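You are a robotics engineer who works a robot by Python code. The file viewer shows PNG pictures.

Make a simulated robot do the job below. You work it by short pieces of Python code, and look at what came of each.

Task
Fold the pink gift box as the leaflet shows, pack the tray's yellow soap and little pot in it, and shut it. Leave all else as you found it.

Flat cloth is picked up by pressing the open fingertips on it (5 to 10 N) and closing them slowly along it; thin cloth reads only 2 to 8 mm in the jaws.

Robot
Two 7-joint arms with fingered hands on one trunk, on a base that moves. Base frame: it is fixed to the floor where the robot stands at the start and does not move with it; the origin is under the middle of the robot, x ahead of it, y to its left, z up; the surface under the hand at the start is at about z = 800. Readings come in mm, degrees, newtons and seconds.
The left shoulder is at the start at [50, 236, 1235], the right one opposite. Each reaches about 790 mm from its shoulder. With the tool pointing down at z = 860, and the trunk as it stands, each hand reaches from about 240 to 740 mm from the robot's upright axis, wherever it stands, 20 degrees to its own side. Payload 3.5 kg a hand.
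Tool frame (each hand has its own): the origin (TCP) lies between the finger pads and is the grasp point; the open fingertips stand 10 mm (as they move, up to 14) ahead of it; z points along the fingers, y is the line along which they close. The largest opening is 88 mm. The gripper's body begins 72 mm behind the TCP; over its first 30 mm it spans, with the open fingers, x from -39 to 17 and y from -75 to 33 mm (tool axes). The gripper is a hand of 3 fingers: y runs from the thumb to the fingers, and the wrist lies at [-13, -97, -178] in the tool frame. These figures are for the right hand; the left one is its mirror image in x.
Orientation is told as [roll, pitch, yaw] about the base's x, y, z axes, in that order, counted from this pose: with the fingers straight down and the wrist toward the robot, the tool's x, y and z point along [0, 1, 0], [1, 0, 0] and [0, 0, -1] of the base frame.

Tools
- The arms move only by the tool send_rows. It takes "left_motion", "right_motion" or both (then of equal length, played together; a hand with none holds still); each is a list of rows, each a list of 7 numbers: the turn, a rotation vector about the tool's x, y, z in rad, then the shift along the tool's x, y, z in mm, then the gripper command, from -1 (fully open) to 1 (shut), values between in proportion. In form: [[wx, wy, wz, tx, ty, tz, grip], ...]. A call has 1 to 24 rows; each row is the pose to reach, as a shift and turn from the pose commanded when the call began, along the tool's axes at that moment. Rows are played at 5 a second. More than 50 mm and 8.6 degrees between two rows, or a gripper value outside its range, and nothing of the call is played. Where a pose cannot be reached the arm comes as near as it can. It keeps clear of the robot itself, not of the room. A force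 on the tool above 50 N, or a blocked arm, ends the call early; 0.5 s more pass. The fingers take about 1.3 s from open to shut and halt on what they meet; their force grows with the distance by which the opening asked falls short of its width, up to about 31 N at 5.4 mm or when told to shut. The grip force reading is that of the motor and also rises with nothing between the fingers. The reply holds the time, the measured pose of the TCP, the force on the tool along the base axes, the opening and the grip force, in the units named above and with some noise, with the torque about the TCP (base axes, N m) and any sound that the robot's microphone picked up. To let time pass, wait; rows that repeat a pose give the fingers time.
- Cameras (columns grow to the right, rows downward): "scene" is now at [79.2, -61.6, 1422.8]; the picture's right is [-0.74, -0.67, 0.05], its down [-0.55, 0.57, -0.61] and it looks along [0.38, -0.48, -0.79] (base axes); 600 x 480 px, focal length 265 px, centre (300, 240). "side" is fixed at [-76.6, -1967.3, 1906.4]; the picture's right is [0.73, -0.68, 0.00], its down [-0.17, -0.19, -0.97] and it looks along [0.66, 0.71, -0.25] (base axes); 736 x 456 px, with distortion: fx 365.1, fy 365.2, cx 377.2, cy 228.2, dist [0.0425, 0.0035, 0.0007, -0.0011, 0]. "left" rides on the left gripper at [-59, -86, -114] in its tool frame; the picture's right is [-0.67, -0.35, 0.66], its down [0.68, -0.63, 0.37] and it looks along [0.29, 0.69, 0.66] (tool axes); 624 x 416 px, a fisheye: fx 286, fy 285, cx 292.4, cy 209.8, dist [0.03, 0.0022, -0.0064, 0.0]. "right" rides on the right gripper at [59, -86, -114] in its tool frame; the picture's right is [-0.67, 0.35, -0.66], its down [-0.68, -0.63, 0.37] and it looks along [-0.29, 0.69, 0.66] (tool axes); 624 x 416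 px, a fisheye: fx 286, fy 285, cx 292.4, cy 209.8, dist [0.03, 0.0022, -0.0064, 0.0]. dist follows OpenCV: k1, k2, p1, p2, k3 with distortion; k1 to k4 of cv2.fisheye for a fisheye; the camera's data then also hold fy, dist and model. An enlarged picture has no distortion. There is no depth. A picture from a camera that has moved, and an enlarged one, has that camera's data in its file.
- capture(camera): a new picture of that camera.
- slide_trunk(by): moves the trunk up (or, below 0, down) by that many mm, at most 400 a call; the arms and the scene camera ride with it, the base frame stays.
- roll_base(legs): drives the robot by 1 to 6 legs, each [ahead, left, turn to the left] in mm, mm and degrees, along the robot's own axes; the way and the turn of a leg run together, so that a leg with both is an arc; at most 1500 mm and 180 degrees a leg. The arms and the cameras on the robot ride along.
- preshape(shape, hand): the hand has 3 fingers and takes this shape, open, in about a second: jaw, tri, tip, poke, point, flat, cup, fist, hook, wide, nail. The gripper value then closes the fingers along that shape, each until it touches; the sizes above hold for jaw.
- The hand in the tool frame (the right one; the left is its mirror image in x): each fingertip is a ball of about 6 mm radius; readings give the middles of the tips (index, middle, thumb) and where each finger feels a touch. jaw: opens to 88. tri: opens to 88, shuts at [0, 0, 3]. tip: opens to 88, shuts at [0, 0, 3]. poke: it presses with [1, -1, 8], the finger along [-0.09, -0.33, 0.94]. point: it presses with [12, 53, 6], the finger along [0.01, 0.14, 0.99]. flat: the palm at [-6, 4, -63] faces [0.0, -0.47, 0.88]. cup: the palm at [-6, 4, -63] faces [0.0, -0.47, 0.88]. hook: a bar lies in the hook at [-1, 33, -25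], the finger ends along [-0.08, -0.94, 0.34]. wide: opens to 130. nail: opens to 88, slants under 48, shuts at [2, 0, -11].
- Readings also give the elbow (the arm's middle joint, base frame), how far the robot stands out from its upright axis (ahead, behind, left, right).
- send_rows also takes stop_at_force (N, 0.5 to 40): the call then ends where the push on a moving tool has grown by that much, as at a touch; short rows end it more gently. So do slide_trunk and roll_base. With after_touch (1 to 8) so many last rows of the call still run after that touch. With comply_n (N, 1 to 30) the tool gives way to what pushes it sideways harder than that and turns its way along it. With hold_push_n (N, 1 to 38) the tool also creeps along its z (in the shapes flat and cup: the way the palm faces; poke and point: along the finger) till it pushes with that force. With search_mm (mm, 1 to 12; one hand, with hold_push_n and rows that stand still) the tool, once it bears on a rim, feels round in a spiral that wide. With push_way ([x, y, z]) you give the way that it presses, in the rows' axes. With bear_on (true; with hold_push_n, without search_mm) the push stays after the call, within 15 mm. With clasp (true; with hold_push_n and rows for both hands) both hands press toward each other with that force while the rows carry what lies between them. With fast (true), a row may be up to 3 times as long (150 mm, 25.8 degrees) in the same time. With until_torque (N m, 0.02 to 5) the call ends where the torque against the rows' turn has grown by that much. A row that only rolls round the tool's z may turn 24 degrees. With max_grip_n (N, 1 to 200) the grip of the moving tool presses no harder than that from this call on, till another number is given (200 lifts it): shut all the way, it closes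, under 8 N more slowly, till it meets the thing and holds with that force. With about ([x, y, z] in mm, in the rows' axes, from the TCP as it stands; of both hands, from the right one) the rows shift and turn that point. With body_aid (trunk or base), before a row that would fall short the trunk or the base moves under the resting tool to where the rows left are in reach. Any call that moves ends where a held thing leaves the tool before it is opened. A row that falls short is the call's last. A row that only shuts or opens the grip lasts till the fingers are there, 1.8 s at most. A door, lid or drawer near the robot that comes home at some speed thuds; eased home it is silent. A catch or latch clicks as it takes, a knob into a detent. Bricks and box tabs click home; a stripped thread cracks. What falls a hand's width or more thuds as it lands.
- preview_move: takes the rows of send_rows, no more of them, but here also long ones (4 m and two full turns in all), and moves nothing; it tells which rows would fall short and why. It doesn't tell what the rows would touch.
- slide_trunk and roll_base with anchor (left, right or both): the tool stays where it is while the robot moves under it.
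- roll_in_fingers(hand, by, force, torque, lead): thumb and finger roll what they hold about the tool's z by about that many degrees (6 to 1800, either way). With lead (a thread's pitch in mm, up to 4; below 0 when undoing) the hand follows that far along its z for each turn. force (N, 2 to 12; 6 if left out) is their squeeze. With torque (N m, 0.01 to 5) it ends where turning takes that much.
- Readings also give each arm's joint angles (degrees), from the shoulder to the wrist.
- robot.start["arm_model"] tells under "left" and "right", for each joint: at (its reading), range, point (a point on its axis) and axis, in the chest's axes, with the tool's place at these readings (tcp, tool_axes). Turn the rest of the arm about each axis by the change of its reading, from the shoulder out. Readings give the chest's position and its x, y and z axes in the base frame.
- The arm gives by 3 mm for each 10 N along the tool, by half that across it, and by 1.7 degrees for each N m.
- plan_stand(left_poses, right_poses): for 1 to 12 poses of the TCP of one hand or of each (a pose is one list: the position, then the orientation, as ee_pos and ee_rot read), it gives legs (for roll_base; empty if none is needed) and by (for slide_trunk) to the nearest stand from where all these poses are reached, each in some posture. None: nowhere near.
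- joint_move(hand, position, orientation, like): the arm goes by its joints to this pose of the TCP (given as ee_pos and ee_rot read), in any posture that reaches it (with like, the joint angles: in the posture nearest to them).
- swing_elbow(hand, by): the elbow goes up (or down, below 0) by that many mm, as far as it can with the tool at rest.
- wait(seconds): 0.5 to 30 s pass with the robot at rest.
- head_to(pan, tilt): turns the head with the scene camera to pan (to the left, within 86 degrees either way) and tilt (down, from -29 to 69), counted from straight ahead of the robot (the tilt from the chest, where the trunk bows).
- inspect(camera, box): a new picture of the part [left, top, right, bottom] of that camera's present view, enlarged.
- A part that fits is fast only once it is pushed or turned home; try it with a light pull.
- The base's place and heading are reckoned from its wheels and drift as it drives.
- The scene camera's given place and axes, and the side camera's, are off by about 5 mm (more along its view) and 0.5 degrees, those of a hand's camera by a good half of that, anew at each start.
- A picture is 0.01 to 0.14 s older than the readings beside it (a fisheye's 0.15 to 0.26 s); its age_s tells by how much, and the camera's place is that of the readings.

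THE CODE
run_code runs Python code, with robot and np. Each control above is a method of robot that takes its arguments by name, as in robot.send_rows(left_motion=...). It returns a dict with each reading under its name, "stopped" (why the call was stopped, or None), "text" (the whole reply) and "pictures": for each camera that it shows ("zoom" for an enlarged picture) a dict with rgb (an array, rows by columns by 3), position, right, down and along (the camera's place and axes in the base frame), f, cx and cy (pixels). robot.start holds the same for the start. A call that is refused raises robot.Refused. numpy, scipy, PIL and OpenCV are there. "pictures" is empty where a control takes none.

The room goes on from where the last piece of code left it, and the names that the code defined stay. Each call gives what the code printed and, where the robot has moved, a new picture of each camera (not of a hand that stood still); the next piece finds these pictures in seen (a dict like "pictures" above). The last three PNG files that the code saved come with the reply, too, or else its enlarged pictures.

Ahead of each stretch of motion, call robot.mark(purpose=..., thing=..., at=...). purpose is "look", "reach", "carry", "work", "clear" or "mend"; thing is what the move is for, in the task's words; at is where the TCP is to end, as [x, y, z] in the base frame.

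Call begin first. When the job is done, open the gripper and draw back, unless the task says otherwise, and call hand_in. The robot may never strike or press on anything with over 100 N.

Request:
begin()

```text
The code runs in /workdir/runs/start0.
clock: 0.0
left_ee_pos: [538.2, -46.2, 1024.5]
left_ee_rot: [0.0, 0.0, 0.1]
left_wrist_force: [-0.9, 1.4, 0.2]
left_torque: [0.02, 0.04, -0.03]
left_opening: 87.7
left_grip_force: 0.1
left_shape: jaw
left_fingertips: [[-4.6, 49.1, 2.3], [9.6, 49.5, 3.1], [-0.1, -50.1, 0.9]]
left_joint angles: [75.8, 18.0, -57.5, 84.7, 71.6, -110.8, 107.3]
left_elbow: [339.0, 232.8, 1151.7]
right_ee_pos: [356.8, -420.4, 948.5]
right_ee_rot: [0.0, 0.1, 0.2]
right_wrist_force: [-0.1, 0.4, -0.1]
right_torque: [0.03, 0.06, -0.01]
right_opening: 87.6
right_grip_force: 0.1
right_shape: jaw
right_fingertips: [[4.8, 49.0, 2.5], [-9.7, 49.8, 2.5], [-0.3, -49.9, 1.7]]
right_joint angles: [-25.9, 110.6, -4.7, 126.0, 46.1, -30.5, 81.2]
right_elbow: [60.5, -526.1, 1313.6]
trunk travel left (down, up): [-299.0, 156.0]
robot x, y, heading: [5.1, 0.1, 0.2]
stands out: [602.0, 230.0, 310.0, 601.0]
chest position: [-7.9, -2.2, 1224.0]
chest axes: [[0.9977, 0.0001, -0.0678], [0.0, 1.0, 0.0017], [0.0678, -0.0017, 0.9977]]
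head pan, tilt: [-48.2, 49.9]
at 0 s; pictures: scene, right, left, side
```

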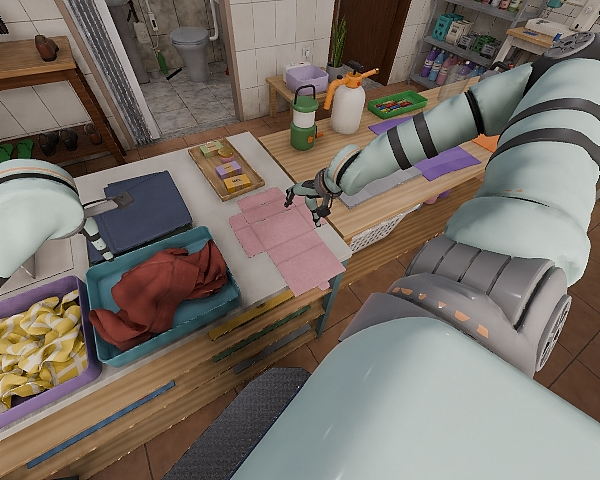

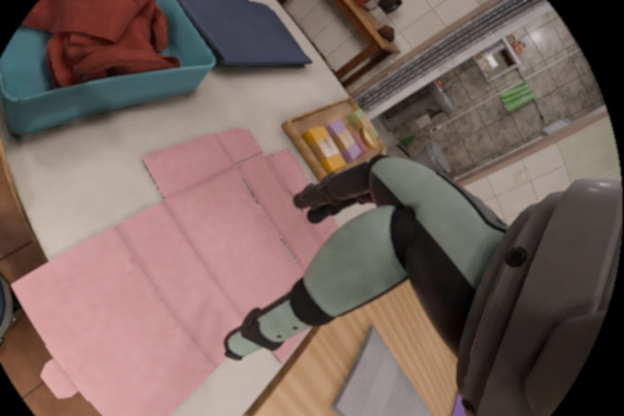

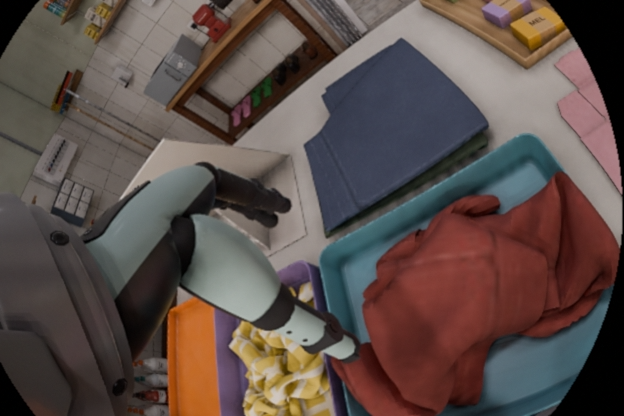

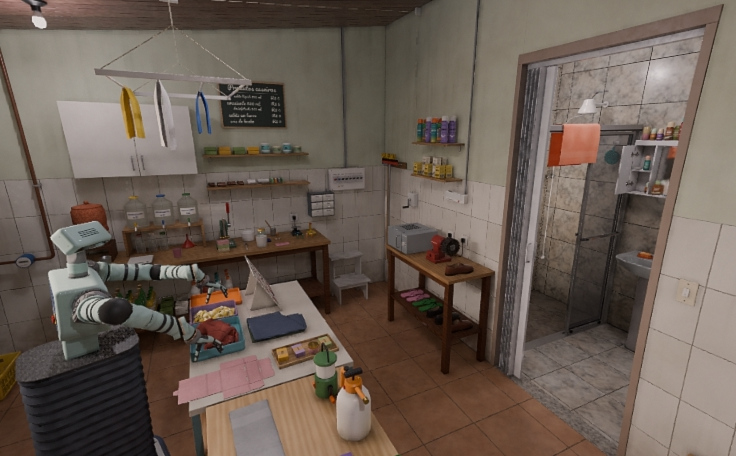

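```python
print(robot.start.keys())
for k,v in robot.start.items():
    if k not in('pictures','text'): print(k,v)
for k,v in robot.start['pictures'].items(): print(k,{a:b for a,b in v.items() if a!='rgb'})
from PIL import Image
def save(p,name,scale=1):
    im=Image.fromarray(p['rgb'] if isinstance(p,dict) else p)
    if scale!=1: im=im.resize((int(im.width*scale),int(im.height*scale)),Image.LANCZOS)
    im.save(name)
a=robot.inspect(camera='scene',box=[210,160,370,310])
b=robot.inspect(camera='scene',box=[180,125,280,215])
c=robot.inspect(camera='side',box=[160,240,340,420])
print(a.keys(),a['text'])
```

```text
dict_keys(['stopped', 'text', 'clock', 'left_ee_pos', 'left_ee_rot', 'left_wrist_force', 'left_torque', 'left_opening', 'left_grip_force', 'left_shape', 'left_fingertips', 'left_joint angles', 'left_elbow', 'right_ee_pos', 'right_ee_rot', 'right_wrist_force', 'right_torque', 'right_opening', 'right_grip_force', 'right_shape', 'right_fingertips', 'right_joint angles', 'right_elbow', 'trunk travel left (down, up)', 'robot x, y, heading', 'stands out', 'chest position', 'chest axes', 'head pan, tilt', 'pictures', 'arm_model'])
stopped None
clock 0.0
left_ee_pos [538.2, -46.2, 1024.5]
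left_ee_rot [0.0, 0.0, 0.1]
left_wrist_force [-0.9, 1.4, 0.2]
left_torque [0.02, 0.04, -0.03]
left_opening 87.7
left_grip_force 0.1
left_shape jaw
left_fingertips [[-4.6, 49.1, 2.3], [9.6, 49.5, 3.1], [-0.1, -50.1, 0.9]]
left_joint angles [75.8, 18.0, -57.5, 84.7, 71.6, -110.8, 107.3]
left_elbow [339.0, 232.8, 1151.7]
right_ee_pos [356.8, -420.4, 948.5]
right_ee_rot [0.0, 0.1, 0.2]
right_wrist_force [-0.1, 0.4, -0.1]
right_torque [0.03, 0.06, -0.01]
right_opening 87.6
right_grip_force 0.1
right_shape jaw
right_fingertips [[4.8, 49.0, 2.5], [-9.7, 49.8, 2.5], [-0.3, -49.9, 1.7]]
right_joint angles [-25.9, 110.6, -4.7, 126.0, 46.1, -30.5, 81.2]
right_elbow [60.5, -526.1, 1313.6]
trunk travel left (down, up) [-299.0, 156.0]
robot x, y, heading [5.1, 0.1, 0.2]
stands out [602.0, 230.0, 310.0, 601.0]
chest position [-7.9, -2.2, 1224.0]
chest axes [[0.9977, 0.0001, -0.0678], [0.0, 1.0, 0.0017], [0.0678, -0.0017, 0.9977]]
head pan, tilt [-48.2, 49.9]
arm_model {'left': {'at': [75.85, 18.01, -57.55, 84.69, 71.63, -110.84, 107.28], 'range': [[-66.0, 170.0], [-23.0, 147.0], [-147.0, 147.0], [2.0, 144.0], [-164.0, 164.0], [-164.0, 164.0], [-172.0, 172.0]], 'point': [[37.3, 175.1, 0.8], [56.6, 238.1, 15.1], [144.2, 245.8, -5.5], [352.8, 236.1, -46.3], [401.5, 154.5, -32.9], [446.5, -29.4, 10.8], [482.5, -29.5, -30.7]], 'axis': [[0.0005, -0.9558, -0.2939], [0.2424, -0.285, 0.9274], [-0.9701, -0.0854, 0.2273], [-0.1968, -0.2719, -0.942], [-0.2315, 0.9465, -0.2248], [-0.9524, 0.2564, -0.1647], [-0.6554, 0.0016, 0.7553]], 'slides': [False, False, False, False, False, False, False], 'tcp': [555.4, -42.5, -159.9], 'tool_axes': [[-0.0004, 1.0, -0.0024], [0.9976, 0.0006, 0.0688], [0.0688, -0.0024, -0.9976]]}, 'right': {'at': [-25.95, 110.63, -4.73, 125.96, 46.1, -30.47, 81.18], 'range': [[-66.0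, 170.0], [-23.0, 147.0], [-147.0, 147.0], [2.0, 144.0], [-164.0, 164.0], [-164.0, 164.0], [-172.0, 172.0]], 'point': [[37.2, -170.9, 1.4], [28.5, -237.7, 3.4], [30.8, -322.4, 34.8], [61.0, -524.4, 94.2], [138.6, -510.2, 39.7], [271.2, -427.8, -76.2], [307.2, -427.9, -117.8]], 'axis': [[-0.0008, -0.9548, 0.2972], [-0.9001, 0.1301, 0.4158], [0.0254, -0.9371, 0.3482], [0.5078, 0.3121, 0.803], [0.6821, 0.4237, -0.596], [0.9744, -0.1313, 0.1826], [0.6547, -0.0015, -0.7558]], 'slides': [False, False, False, False, False, False, False], 'tcp': [379.9, -415.5, -247.1], 'tool_axes': [[-0.001, 1.0, -0.0029], [0.9977, 0.0012, 0.068], [0.068, -0.0028, -0.9977]]}}
scene {'position': array([  79.2,  -61.6, 1422.8]), 'right': array([-0.7435, -0.6669,  0.0494]), 'down': array([-0.5526,  0.5711, -0.607 ]), 'along': array([ 0.3766, -0.4786, -0.7931]), 'f': 265.0, 'cx': 300.0, 'cy': 240.0, 'age_s': 0.034}
right {'position': array([ 270.6, -359.6, 1062.6]), 'right': array([ 0.3497, -0.6693,  0.6555]), 'down': array([-0.6288, -0.6863, -0.3653]), 'along': array([ 0.6945, -0.2845, -0.6609]), 'f': 286.0, 'cx': 292.4, 'cy': 209.8, 'fy': 285.0, 'dist': array([ 0.03  ,  0.0022, -0.0064,  0.    ]), 'model': 'fisheye', 'age_s': 0.197}
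left {'position': array([ 452.9, -105.8, 1138.5]), 'right': array([-0.3477, -0.6692, -0.6568]), 'down': array([-0.6319,  0.6847, -0.3631]), 'along': array([ 0.6927,  0.2886, -0.6609]), 'f': 286.0, 'cx': 292.4, 'cy': 209.8, 'fy': 285.0, 'dist': array([ 0.03  ,  0.0022, -0.0064,  0.    ]), 'model': 'fisheye', 'age_s': 0.243}
side {'position': array([  -76.6, -1967.3,  1906.4]), 'right': array([ 0.7296, -0.6839,  0.    ]), 'down': array([-0.1743, -0.1859, -0.967 ]), 'along': array([ 0.6613,  0.7055, -0.2548]), 'f': 365.1, 'cx': 377.2, 'cy': 228.2, 'fy': 365.2, 'dist': array([ 0.0425,  0.0035,  0.0007, -0.0011,  0.    ]), 'model': 'radial', 'age_s': 0.035}
dict_keys(['stopped', 'text', '3.20 times; it has an f, cx and cy of its own', 'pictures']) 3.20 times; it has an f, cx and cy of its own
at 0 s; pictures: 002_zoom.png, 003_zoom.png, 004_zoom.png
```

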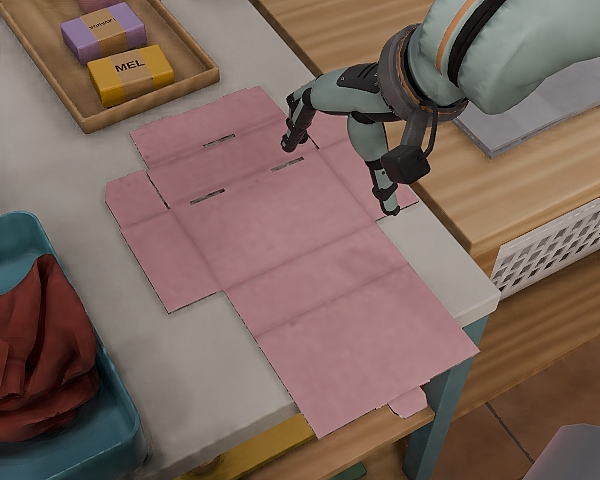

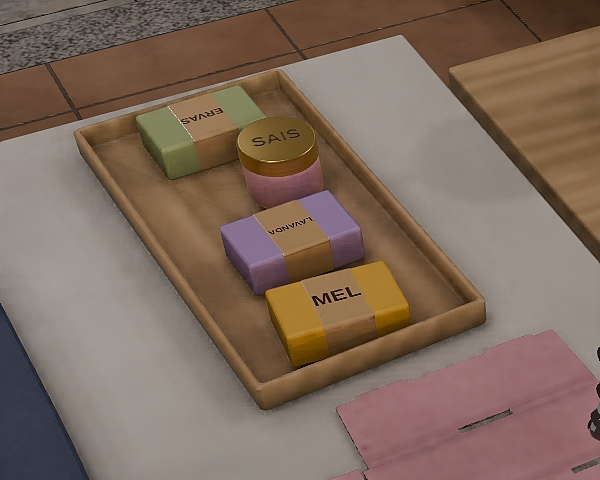

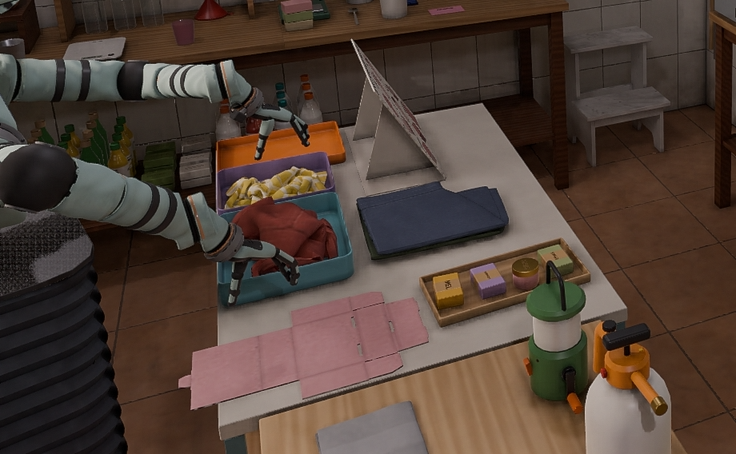

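```python
a=robot.inspect(camera='side',box=[235,250,295,315])
b=robot.inspect(camera='left',box=[110,110,330,280])
c=robot.inspect(camera='scene',box=[0,150,200,330])
```

```text
at 0 s; pictures: 005_zoom.png, 006_zoom.png, 007_zoom.png
```

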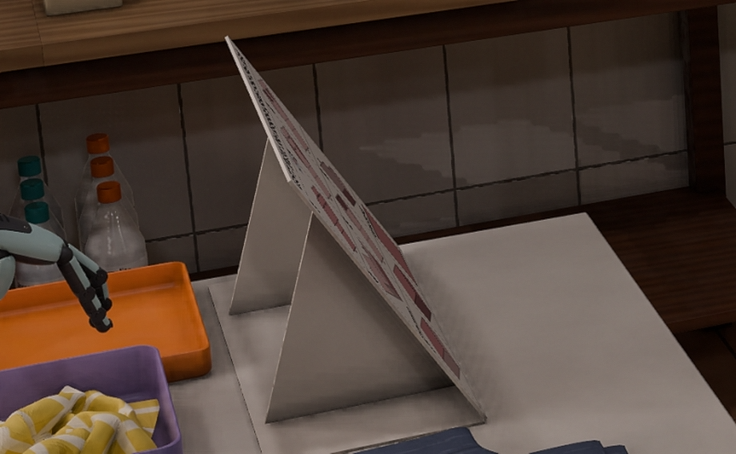

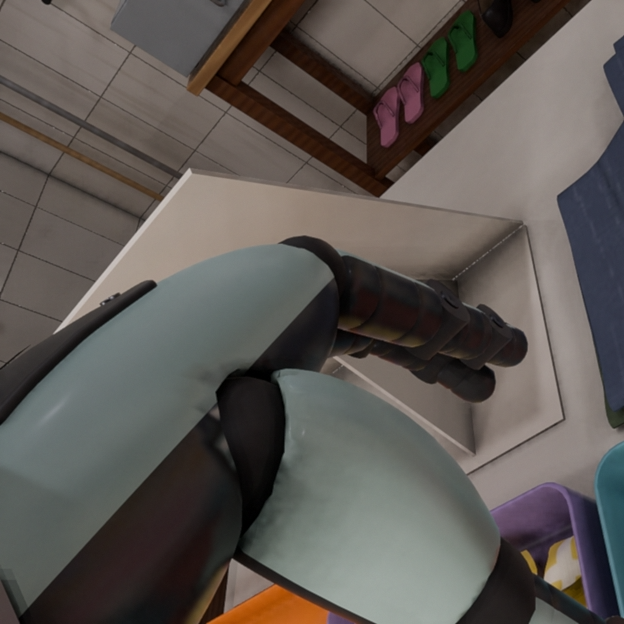

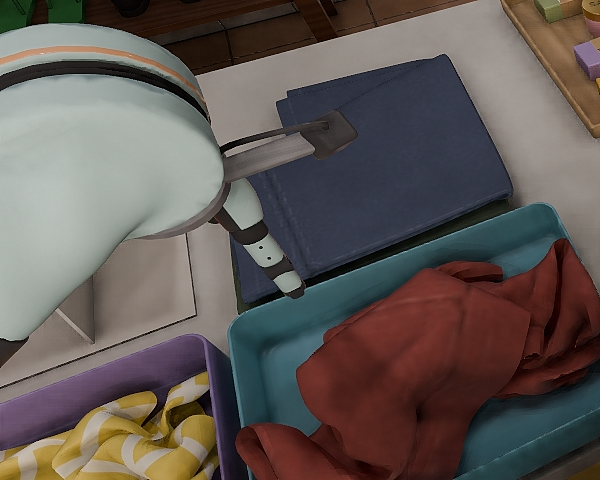

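```python
import cv2
def ray(p,u,v):
    x=(u-p['cx'])/p['f']; y=(v-p['cy'])/p.get('fy',p['f'])
    m=p.get('model')
    if m=='fisheye':
        K=np.array([[p['f'],0,p['cx']],[0,p['fy'],p['cy']],[0,0,1.]])
        td=np.hypot(x,y); k=p['dist']; t=td
        for _ in range(20): t=td/(1+k[0]*t**2+k[1]*t**4+k[2]*t**6+k[3]*t**8)
        d=np.array([np.sin(t)*x/max(td,1e-9),np.sin(t)*y/max(td,1e-9),np.cos(t)])
    elif m=='radial':
        K=np.array([[p['f'],0,p['cx']],[0,p['fy'],p['cy']],[0,0,1.]])
        q=cv2.undistortPoints(np.array([[[u,v]]],float),K,np.array(p['dist']))[0,0]; d=np.array([q[0],q[1],1])
    else: d=np.array([x,y,1.])
    w=d[0]*np.array(p['right'])+d[1]*np.array(p['down'])+d[2]*np.array(p['along'])
    return np.array(p['position'],float),w/np.linalg.norm(w)
def onz(p,u,v,z=800):
    o,d=ray(p,u,v); return o+d*(z-o[2])/d[2]
def proj(p,P):
    P=np.asarray(P,float); q=P-np.array(p['position'])
    X=q@np.array(p['right']);Y=q@np.array(p['down']);Z=q@np.array(p['along'])
    m=p.get('model'); fy=p.get('fy',p['f'])
    if m=='fisheye':
        r=np.hypot(X,Y)+1e-9; t=np.arctan2(r,Z); k=p['dist']
        td=t*(1+k[0]*t**2+k[1]*t**4+k[2]*t**6+k[3]*t**8); x=X/r*td;y=Y/r*td
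    elif m=='radial':
        x=X/Z;y=Y/Z;k=p['dist'];r2=x*x+y*y;s=1+k[0]*r2+k[1]*r2**2+k[4]*r2**3
        x,y=x*s+2*k[2]*x*y+k[3]*(r2+2*x*x),y*s+k[2]*(r2+2*y*y)+2*k[3]*x*y
    else: x=X/Z;y=Y/Z
    return np.stack([p['cx']+p['f']*x,p['cy']+fy*y],-1)
def tri(obs):
    A=np.zeros((3,3));b=np.zeros(3);rs=[]
    for p,u,v in obs:
        o,d=ray(p,u,v);M=np.eye(3)-np.outer(d,d);A+=M;b+=M@o;rs.append((o,M))
    X=np.linalg.solve(A,b); return X,[round(float(np.linalg.norm(M@(X-o))),1) for o,M in rs]
def zoom(cam,box): return robot.inspect(camera=cam,box=[int(b) for b in box])['pictures']['zoom']
np.set_printoptions(precision=1,suppress=True,linewidth=160)
zs=a['pictures']['zoom']; zl=b['pictures']['zoom']
print({k:v for k,v in zs.items() if k!='rgb'},zs['rgb'].shape)
print({k:v for k,v in zl.items() if k!='rgb'},zl['rgb'].shape)
print('top near corner',tri([(zs,288,180),(zl,190,170)]))
print('bottom near corner',tri([(zs,486,421),(zl,524,221)]), onz(zs,486,421),onz(zl,524,221))
print('base near rear',onz(zl,564,420))
S0=robot.start['pictures']
for n,(u,v) in dict(tc1=(353,253),tc2=(250,131),t3=(0,440)).items(): print(n,onz(S0['scene'],u,v))
for n,(u,v) in dict(far_left=(586,213)).items(): print(n,onz(zs,u,v))
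```

```text
{'position': array([  -76.6, -1967.3,  1906.4]), 'right': array([ 0.7, -0.7,  0. ]), 'down': array([-0.2, -0.2, -1. ]), 'along': array([ 0.7,  0.7, -0.3]), 'f': 2562.9, 'cx': 1149.7, 'cy': -151.5, 'age_s': 0.035} (454, 736, 3)
{'position': array([ 452.9, -105.8, 1138.5]), 'right': array([-0.3, -0.7, -0.7]), 'down': array([-0.6,  0.7, -0.4]), 'along': array([ 0.7,  0.3, -0.7]), 'f': 692.8, 'cx': 528.8, 'cy': 357.3, 'age_s': 0.243} (624, 624, 3)
top near corner (array([ 788.7,   36. , 1065.3]), [5.6, 5.6])
bottom near corner (array([927.4, -13.6, 807.2]), [6.1, 6.1]) [941.9   9.2 800. ] [927.1 -14.1 800. ]
base near rear [740.5  41.6 800. ]
tc1 [ 233.  -508.9  800. ]
tc2 [ 917.7 -723.8  800. ]
t3 [461.  275.4 800. ]
far_left [1265.9  371.9  800. ]
at 0 s; pictures: none, as the robot has not moved
```

```python
ims=[]
for i in range(6):
    z=zoom('side',[238,252,284,314]); ims.append(z['rgb'].astype(float))
print(z['rgb'].shape,z['f'])
m=np.mean(ims,0); print(np.std(ims,0).mean())
save(m.astype(np.uint8),'leaf_avg.png',2)
zl6=z; leafm=m
```

```text
(454, 736, 3) 2691.5
0.6620600244366452
at 0 s; pictures: leaf_avg.png
```

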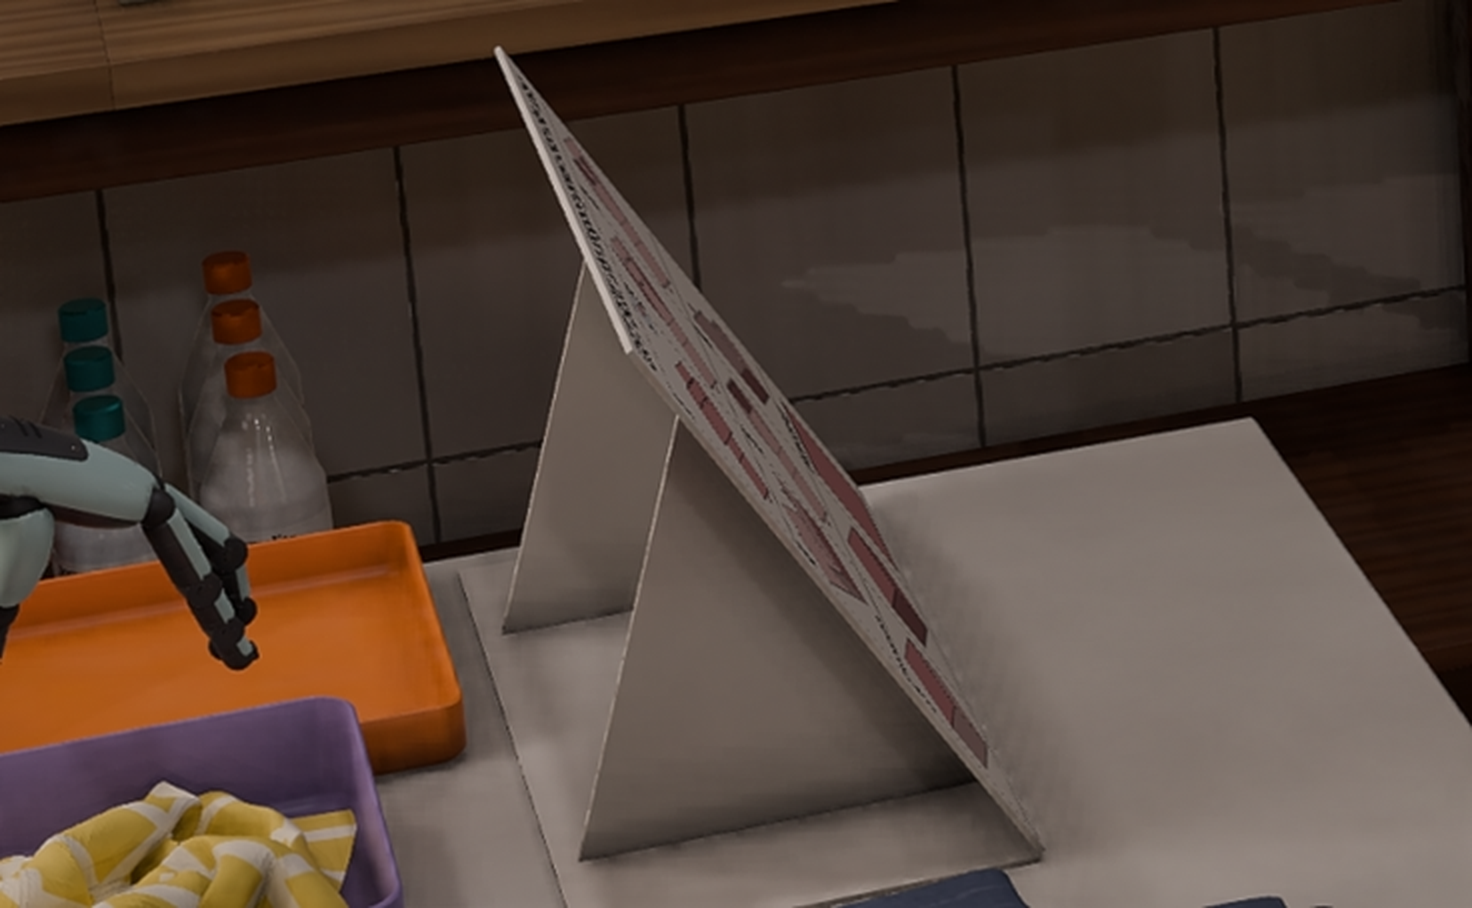

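```python
src=np.float32([[634,349],[501,46],[864,490],[1043,850]])/2
W,H=1000,800
dst=np.float32([[0,0],[W,0],[W,H],[0,H]])
M=cv2.getPerspectiveTransform(src,dst)
r=cv2.warpPerspective(np.clip(leafm*2.0,0,255).astype(np.uint8),M,(W,H),flags=cv2.INTER_CUBIC)
save(r,'leaf_rect.png')
```

```text
at 0 s; pictures: leaf_rect.png
```

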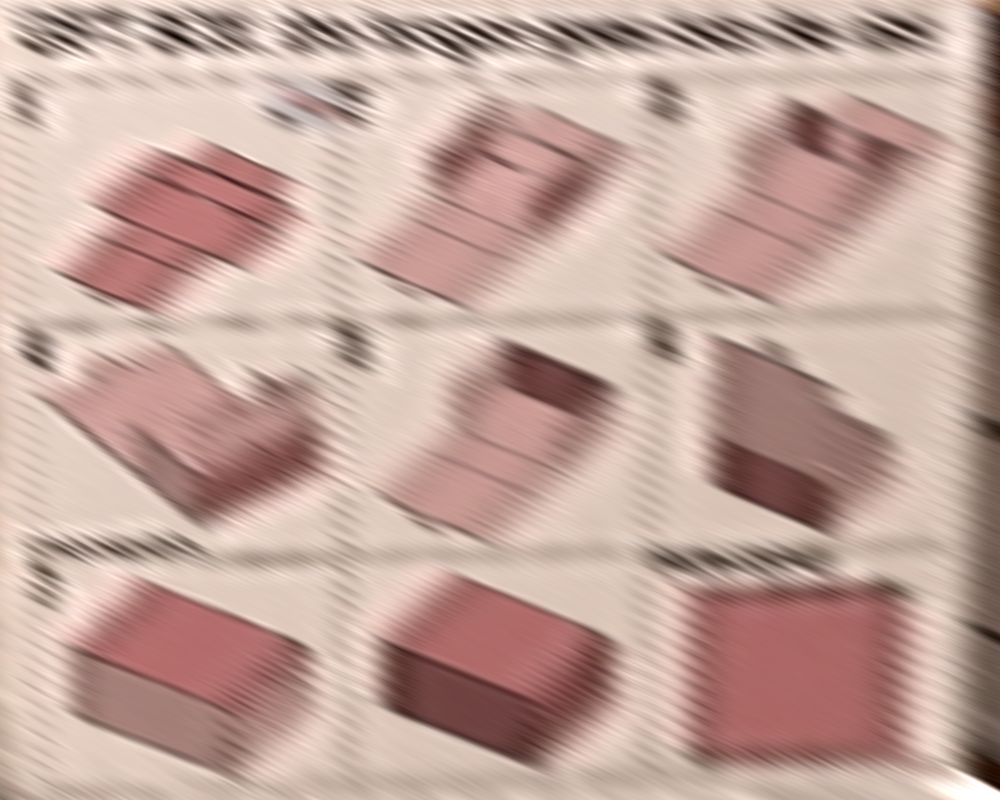

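```python
def avgzoom(cam,box,n=3):
    ims=[]
    for i in range(n):
        z=zoom(cam,box); ims.append(z['rgb'].astype(float))
    z=dict(z); z['rgb']=np.mean(ims,0).astype(np.uint8); return z
TH=np.radians(-17.4)
def ortho(p,c,size=(700,500),res=0.5,z=800,th=TH):
    # picture up = table ahead (u), picture right = table right
    u=np.array([np.cos(th),np.sin(th),0]);v=np.array([-np.sin(th),np.cos(th),0])
    h,w=int(size[0]/res),int(size[1]/res)
    I,J=np.mgrid[0:h,0:w]
    P=np.array([c[0],c[1],z])+((h/2-I)*res)[...,None]*u+((w/2-J)*res)[...,None]*v
    q=proj(p,P).astype(np.float32)
    return cv2.remap(p['rgb'],q[...,0],q[...,1],cv2.INTER_CUBIC)
sA=avgzoom('scene',[220,175,355,300])
o=ortho(sA,(400,-420),(560,400),0.5); save(o,'o1.png')
sB=avgzoom('side',[170,350,280,410]); save(sB,'sideblank.png',2)
rA=avgzoom('right',[130,110,350,330]); save(rA,'rA.png',1.5)
```

```text
at 0 s; pictures: o1.png, sideblank.png, rA.png
```

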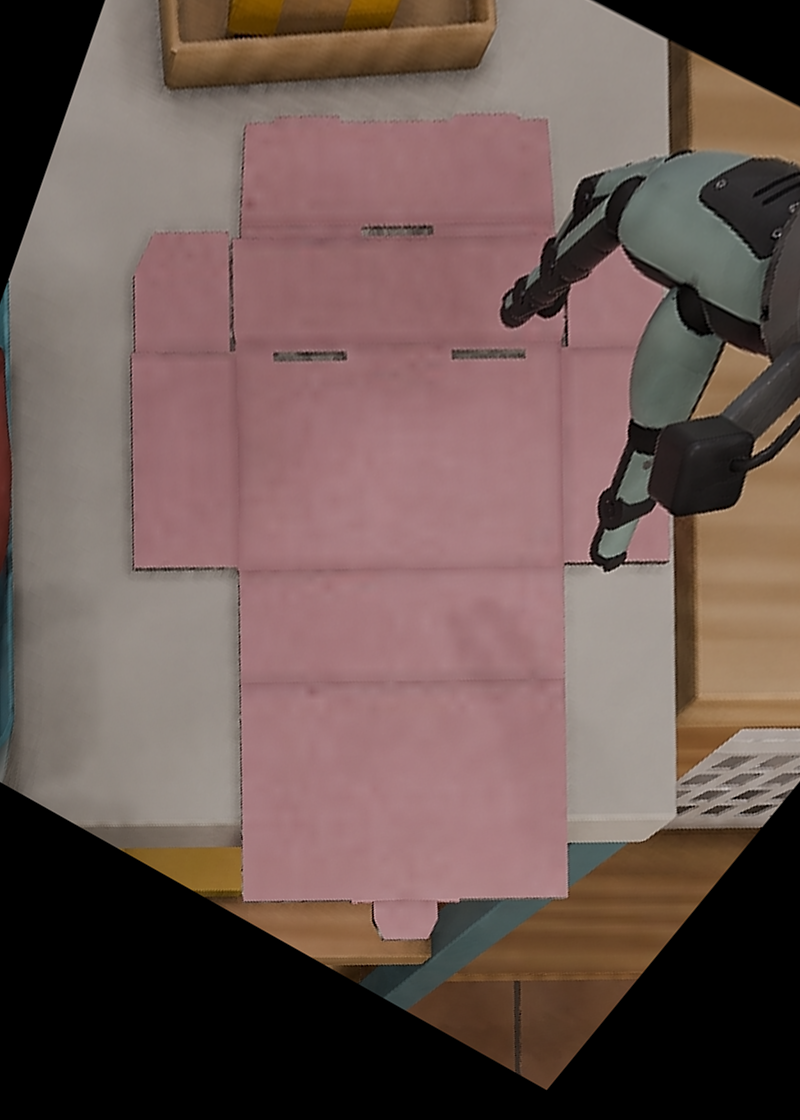

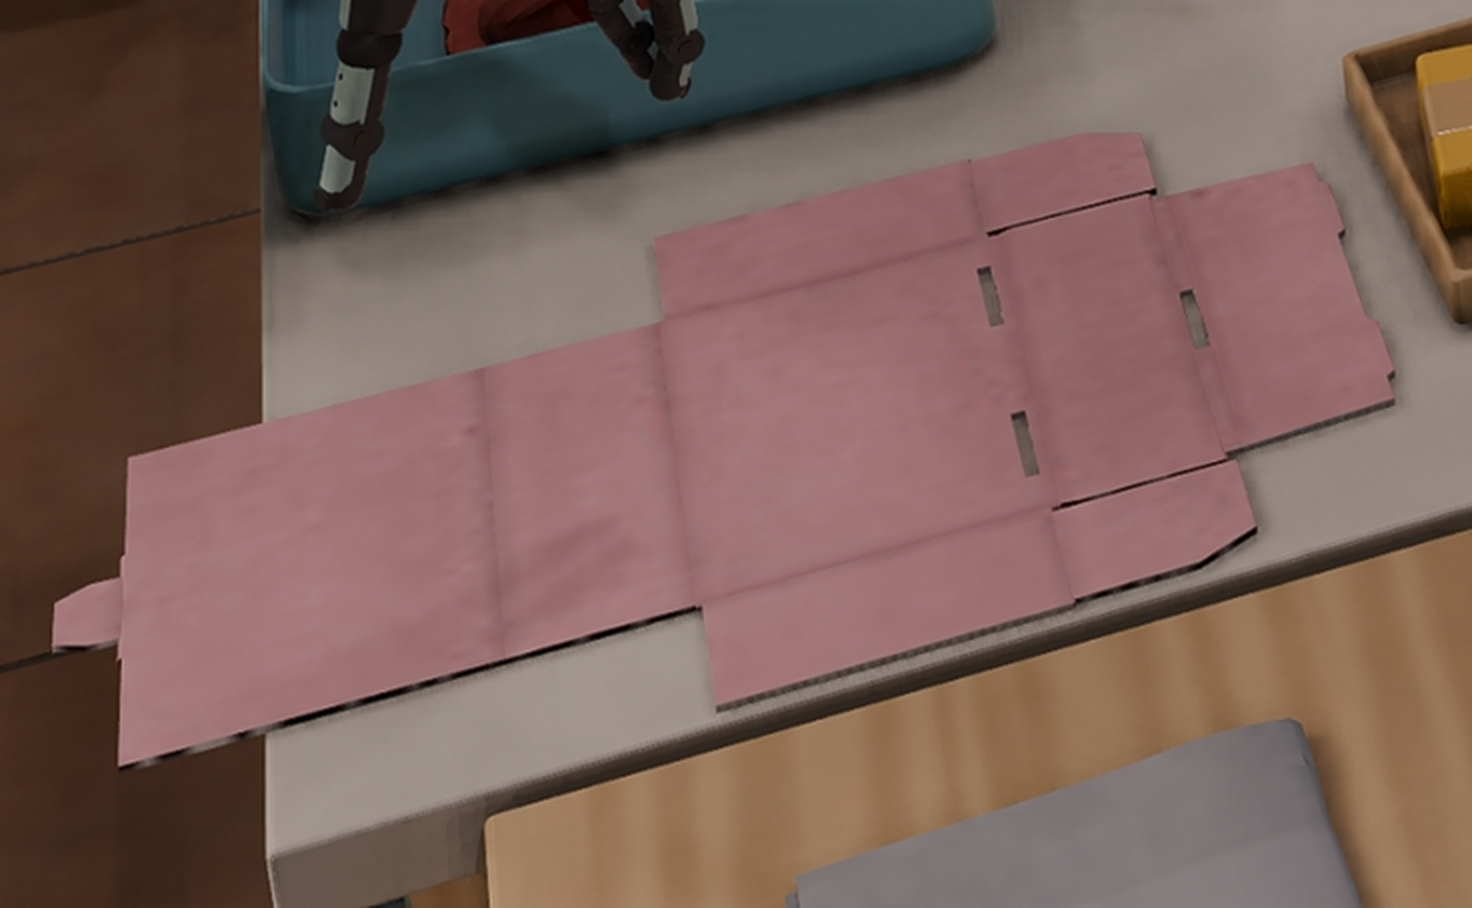

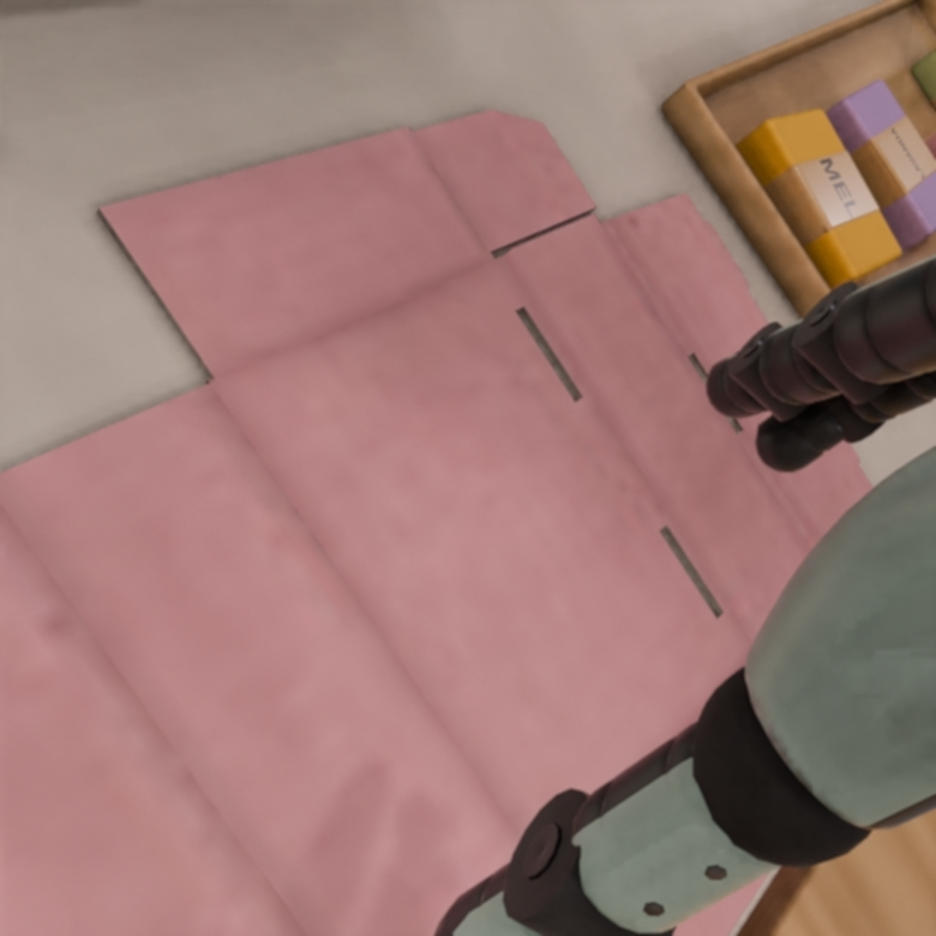

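```python
o2=ortho(sB,(400,-420),(560,400),0.5)
rB=avgzoom('right',[0,100,360,416],2)
o3=ortho(rA,(400,-420),(560,400),0.5)
o4=ortho(S0['right'],(400,-420),(560,400),0.5)
mask=(o3.sum(-1)>0)[...,None]
o3=np.where(mask,o3,o4)
save(np.hstack([o2,o3]),'o23.png')
```

```text
at 0 s; pictures: o23.png
```

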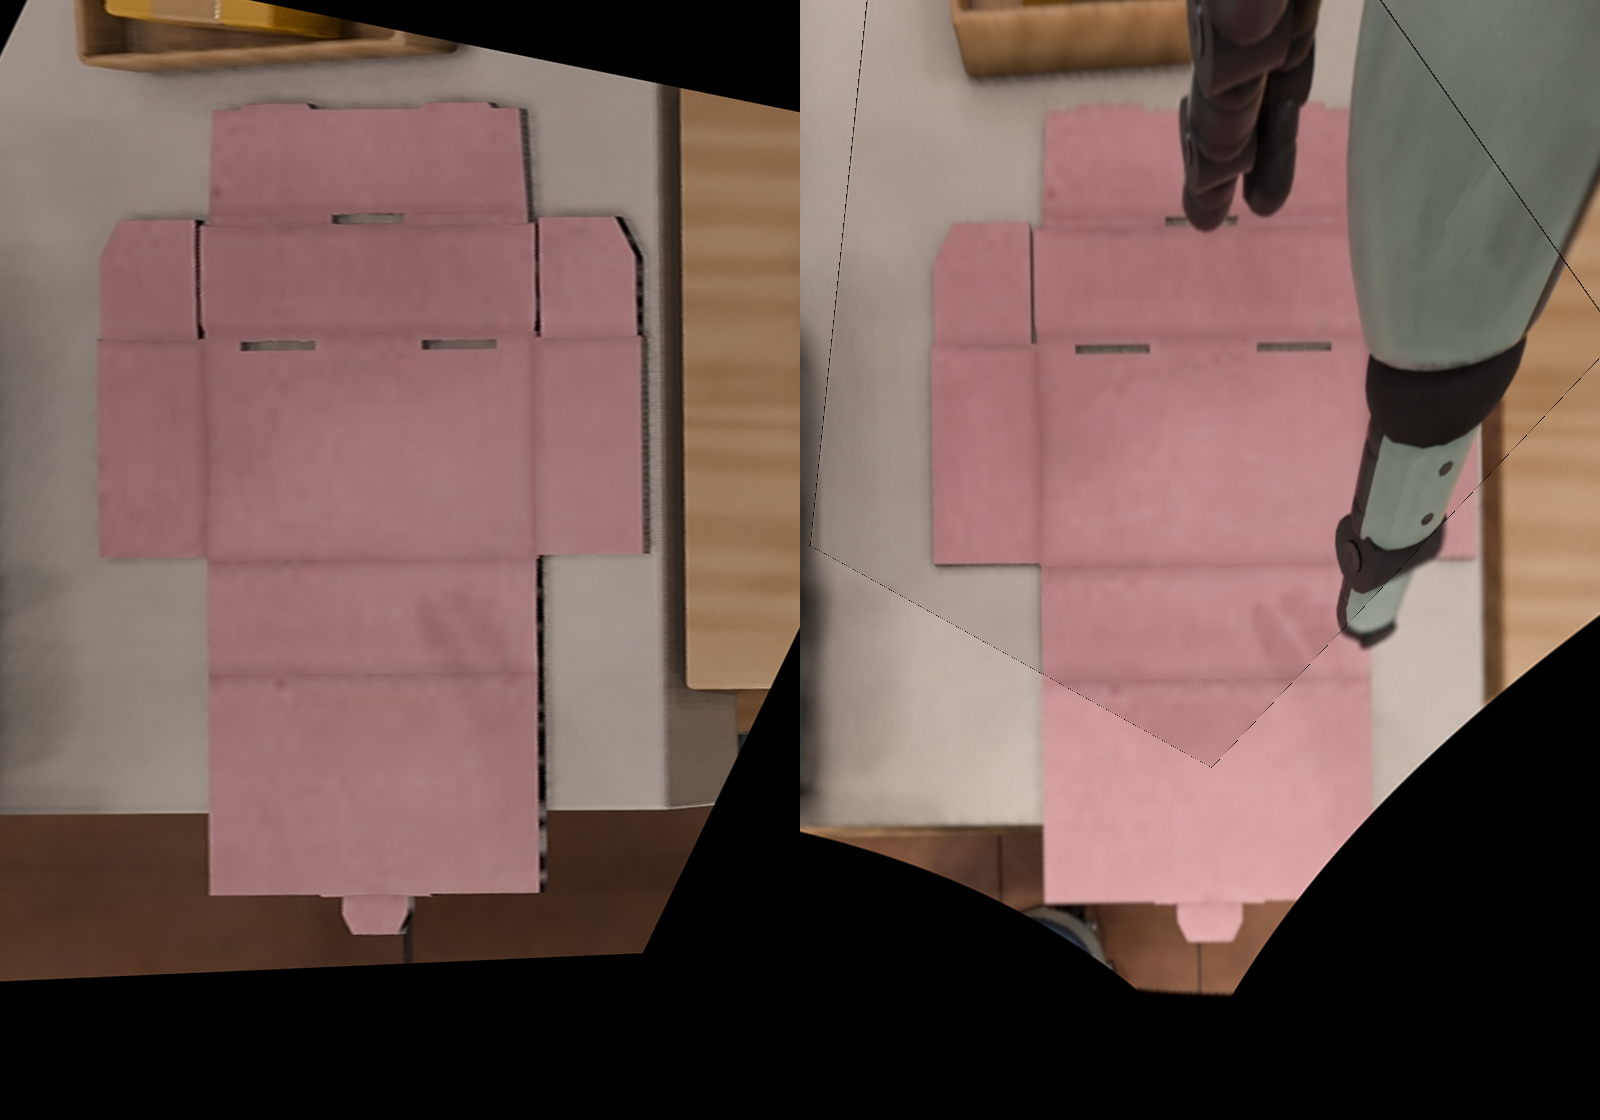

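```python
U=np.array([np.cos(TH),np.sin(TH),0]);V=np.array([-np.sin(TH),np.cos(TH),0]);Z=np.array([0,0,1.])
def uv(P): P=np.asarray(P,float); return np.array([P@U,P@V,P[2]])
s1=avgzoom('side',[0,210,260,456],1); save(s1,'s1.png',1.5)
s2=avgzoom('side',[262,325,345,375],2); save(s2,'s2.png',1.5)
s3=avgzoom('scene',[185,130,275,205],2); save(s3,'s3.png',1.5)
```

```text
at 0 s; pictures: s1.png, s2.png, s3.png
```

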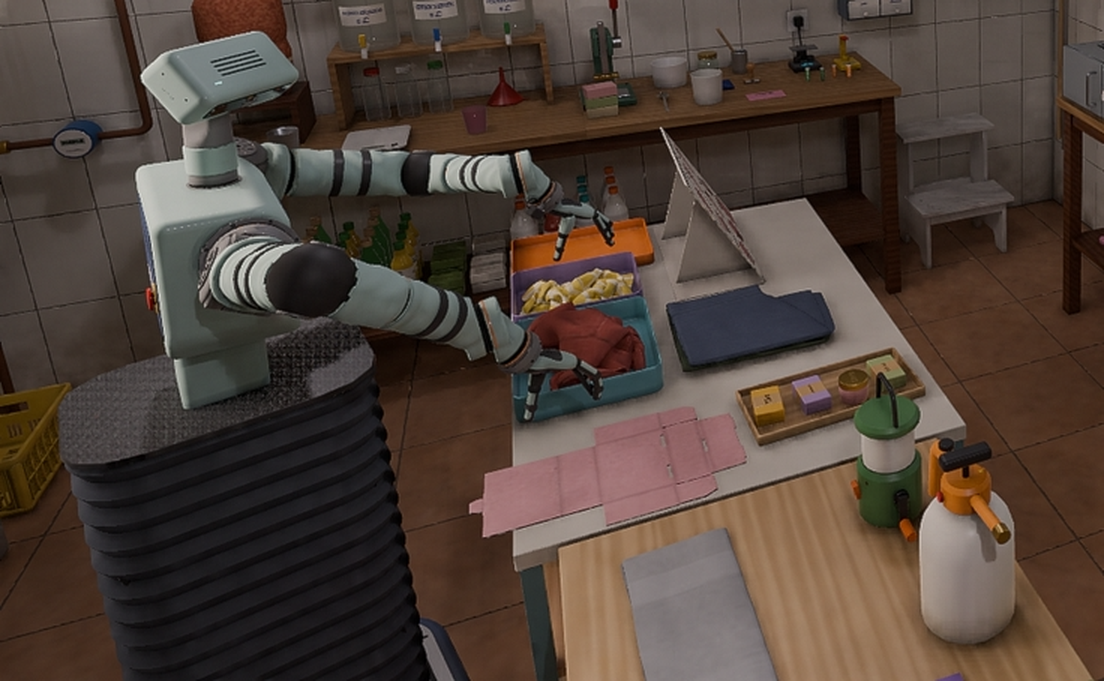

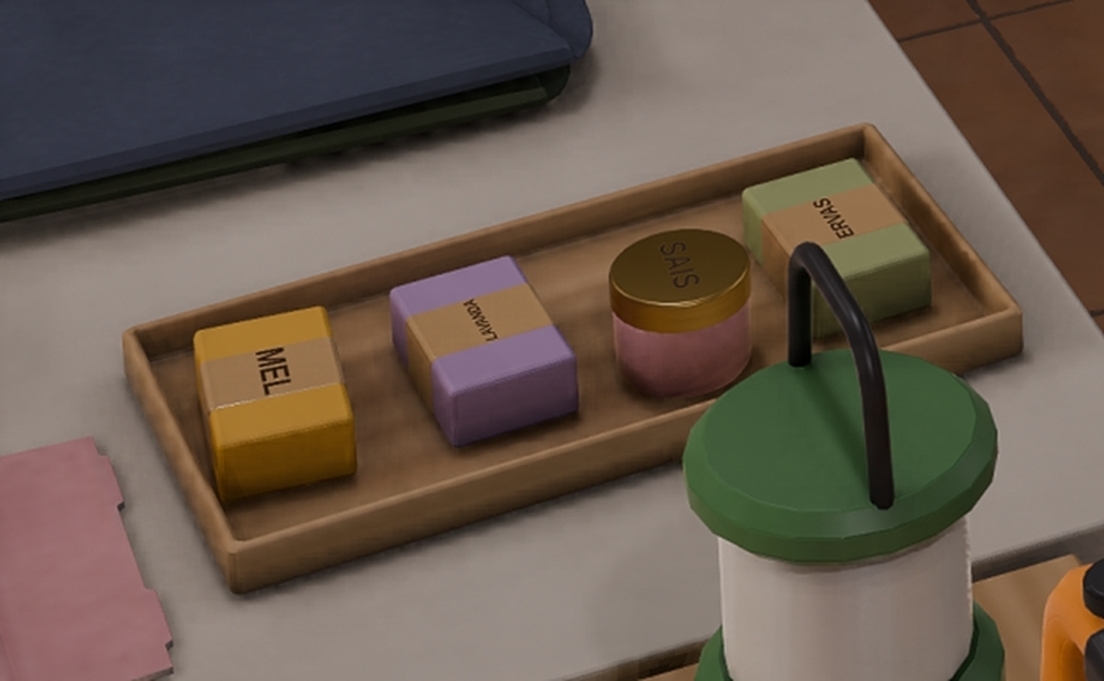

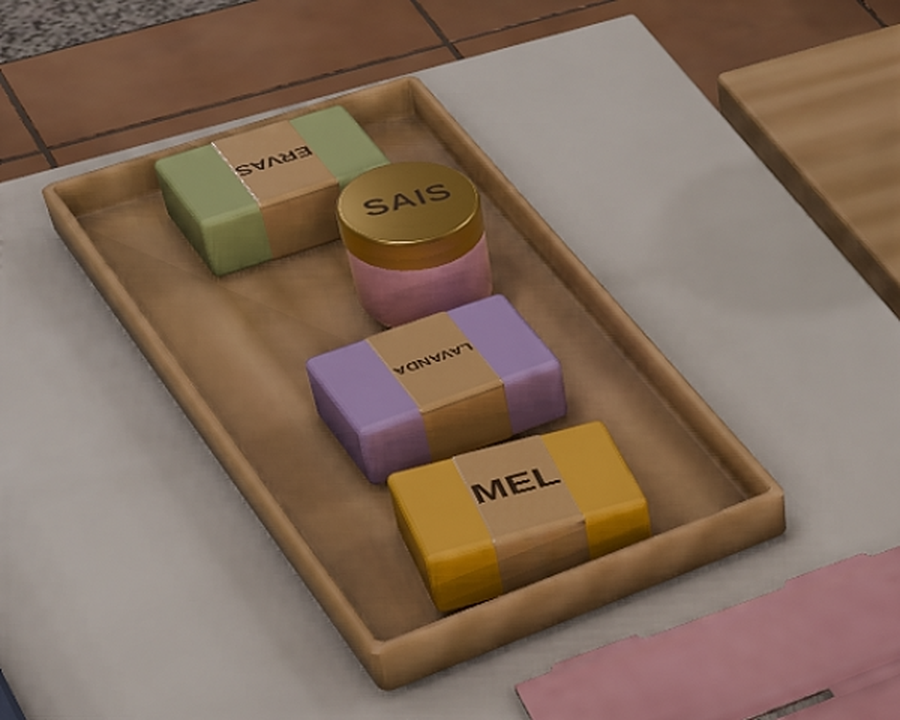

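```python
def T2(a,b,k=1.5): return (a[0],a[1]/k,a[2]/k),(b[0],b[1]/k,b[2]/k)
def show(n,obs):
    X,e=tri(obs); print(n,'uv',uv(X),e)
show('soap near-left top',T2((s2,196,322),(s3,389,469)))
show('soap far-left top',T2((s2,326,306),(s3,389,469)))
show('soapA',T2((s2,326,306),(s3,389,469)))
show('soap near-left',T2((s2,196,322),(s3,431,557)))
show('soap near-right',T2((s2,212,440),(s3,649,503)))
show('soap far-right',T2((s2,353,418),(s3,601,422)))
show('pot top',T2((s2,680,267),(s3,409,202)))
show('tray near-left top',T2((s2,127,332),(s3,374,652)))
show('tray near-right top',T2((s2,233,547),(s3,781,490)))
show('tray near-right bot',T2((s2,237,591),(s3,786,533)))
show('wood far corner',T2((s2,1078,556),(s3,720,74)))
sc=S0['scene']
show('ped',[(s1,374/1.5,352/1.5),(sc,307,370)])
z1=seen['scene'] if False else None
for n,(x,y) in dict(ped_fl=(305,369),ped_f=(272,368),ped_l=(163,478),bin_nr_top=(241,294),bin_fr_top=(207,226),lantern=(305,90),lantern_b=(303,145)).items():
    print(n,[uv(onz(sc,x,y,z)) for z in (800,880,950)])
for n,(x,y) in dict(ped_a=(374,352),ped_b=(345,400),ped_c=(340,322),ped_d=(60,420),ped_e=(150,462)).items():
    print(n,[onz(s1,x/1.5,y/1.5,z) for z in (900,950,1000)])
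o,d=ray(zl6,250.5,23); P0=np.array([788.7,36,1065.3])
t=np.linalg.lstsq(np.stack([d,-V],1),P0-o,rcond=None)[0]; print('leaflet W',t,uv(P0))
```

```text
soap near-left top uv [ 778.2 -194.7  849.2] [8.4, 8.4]
soap far-left top uv [ 818.6 -197.6  832.2] [4.9, 4.9]
soapA uv [ 818.6 -197.6  832.2] [4.9, 4.9]
soap near-left uv [ 769.3 -192.8  834.5] [6.7, 6.7]
soap near-right uv [ 760.5 -269.4  833.6] [5.8, 5.8]
soap far-right uv [ 811.4 -273.6  830.7] [5.5, 5.5]
pot top uv [ 942.5 -255.2  847.2] [5.5, 5.5]
tray near-left top uv [ 748.5 -162.9  820. ] [5.5, 5.5]
tray near-right top uv [ 757.8 -318.5  821.5] [5.0, 5.0]
tray near-right bot uv [ 757.4 -318.6  802.7] [5.8, 5.8]
wood far corner uv [1040.  -426.2  799.5] [4.9, 4.9]
ped uv [ 176.9  -98.5 1007.4] [27.4, 27.4]
ped_fl [array([ 181.6, -135.6,  800. ]), array([ 170.4, -122.7,  880. ]), array([ 160.5, -111.4,  950. ])]
ped_f [array([219.1, -75. , 800. ]), array([203. , -69.9, 880. ]), array([188.9, -65.4, 950. ])]
ped_l [array([157.6, 166.2, 800. ]), array([149.4, 140.4, 880. ]), array([142.3, 117.8, 950. ])]
bin_nr_top [array([412. , -85.8, 800. ]), array([371.2, -79.3, 880. ]), array([335.4, -73.6, 950. ])]
bin_fr_top [array([668.8, -85.3, 800. ]), array([595. , -78.9, 880. ]), array([530.3, -73.2, 950. ])]
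lantern [array([1326.9, -833.7,  800. ]), array([1168.5, -731.1,  880. ]), array([1029.9, -641.4,  950. ])]
lantern_b [array([ 903.2, -565.8,  800. ]), array([ 799.2, -497.6,  880. ]), array([ 708.3, -438. ,  950. ])]
ped_a [array([196.4,  73.9, 900. ]), array([182.8, -27.5, 950. ]), array([ 169.3, -128.9, 1000. ])]
ped_b [array([125.8, -65.6, 900. ]), array([ 115.8, -160.1,  950. ]), array([ 105.7, -254.6, 1000. ])]
ped_c [array([174. , 241.9, 900. ]), array([161.5, 132.2, 950. ]), array([ 149.1,   22.4, 1000. ])]
ped_d [array([-223.8,  185.5,  900. ]), array([-216.4,   78.5,  950. ]), array([-209.1,  -28.4, 1000. ])]
ped_e [array([-125.8,  -52.6,  900. ]), array([-123.4, -147.7,  950. ]), array([-120.9, -242.8, 1000. ])]
leaflet W [2751.5  439.6] [ 741.8  270.2 1065.3]
at 0 s; pictures: none, as the robot has not moved
```

```python
from scipy.spatial.transform import Rotation as Ro, Slerp
from scipy.optimize import least_squares
R0=np.array([[0,1,0],[1,0,0],[0,0,-1.]]).T
def rpy2R(r): return Ro.from_euler('xyz',r,degrees=True).as_matrix()@R0
def R2rpy(R): return Ro.from_matrix(R@R0.T).as_euler('xyz',degrees=True)
AM=robot.start['arm_model']
def fk(h,q,st,chest=None):
    m=AM[h]; R=np.eye(3); t=np.zeros(3); pts=[]
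    for i in range(7):
        a=np.array(m['axis'][i]);a=a/np.linalg.norm(a);p=np.array(m['point'][i])
        pts.append(R@p+t)
        Ri=Ro.from_rotvec(a*np.radians(q[i]-m['at'][i])).as_matrix()
        t=R@(p-Ri@p)+t; R=R@Ri
    if chest is None: C=np.array(st['chest axes']).T; c=np.array(st['chest position'])
    else: c,C=chest
    return C@(R@np.array(m['tcp'])+t)+c, C@R@np.array(m['tool_axes']).T, [C@p+c for p in pts]
def ik(h,P,R,st,q0=None,chest=None,w=0.02,margin=2):
    m=AM[h]; rg=np.array(m['range']); q0=np.array(q0 if q0 is not None else st[h+'_joint angles'],float)
    lo,hi=rg[:,0]+margin,rg[:,1]-margin
    q0=np.clip(q0,lo+.01,hi-.01)
    def f(q):
        p,r,_=fk(h,q,st,chest)
        return np.r_[p-P,Ro.from_matrix(r@R.T).as_rotvec()*200,(q-q0)*w]
    s=least_squares(f,q0,bounds=(lo,hi)); return s.x,np.linalg.norm(s.fun[:6])
ST=robot.start
for h in('left','right'):
    p,r,pts=fk(h,ST[h+'_joint angles'],ST); print(p,R2rpy(r),ST[h+'_ee_pos'],pts[3],pts[5])
show('wood near corner',[(sB,487/2,822/2),(sA,*proj(sA,onz(sc,336,236)))])
save(sA,'sA.png',2)
print([onz(s1,450/1.5,640/1.5,z) for z in (100,200,300)])
print([onz(S0['right'],8,310,z) for z in (100,200,300)])
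for tr in ([[942*U+-255*V+830*Z]]):
    print(robot.plan_stand(right_poses=[list(tr[0])+[0,0,-17]])['text'])
```

```text
[ 535.3  -44.5 1026.6] [-0.1 -0.   0.1] [538.2, -46.2, 1024.5] [ 340.9  234.1 1154. ] [ 438.3  -31.5 1204.4]
[ 354.7 -416.8  951.3] [-0.  -0.1  0.1] [356.8, -420.4, 948.5] [  59.3 -526.8 1312.9] [ 257.6 -429.6 1129.1]
wood near corner uv [ 448.  -413.7  792.8] [5.3, 5.3]
[array([260.9, 242.1, 100. ]), array([242.2, 119.7, 200. ]), array([223.5,  -2.6, 300. ])]
[array([ 169.4, -164.9,  100. ]), array([ 179.9, -185.1,  200. ]), array([ 190.4, -205.3,  300. ])]
legs: [[0.0, -375.0, 0.0], [0.0, 0.0, 60.0]]
by: -200.0
at 0 s; pictures: scene, side, sA.png
```

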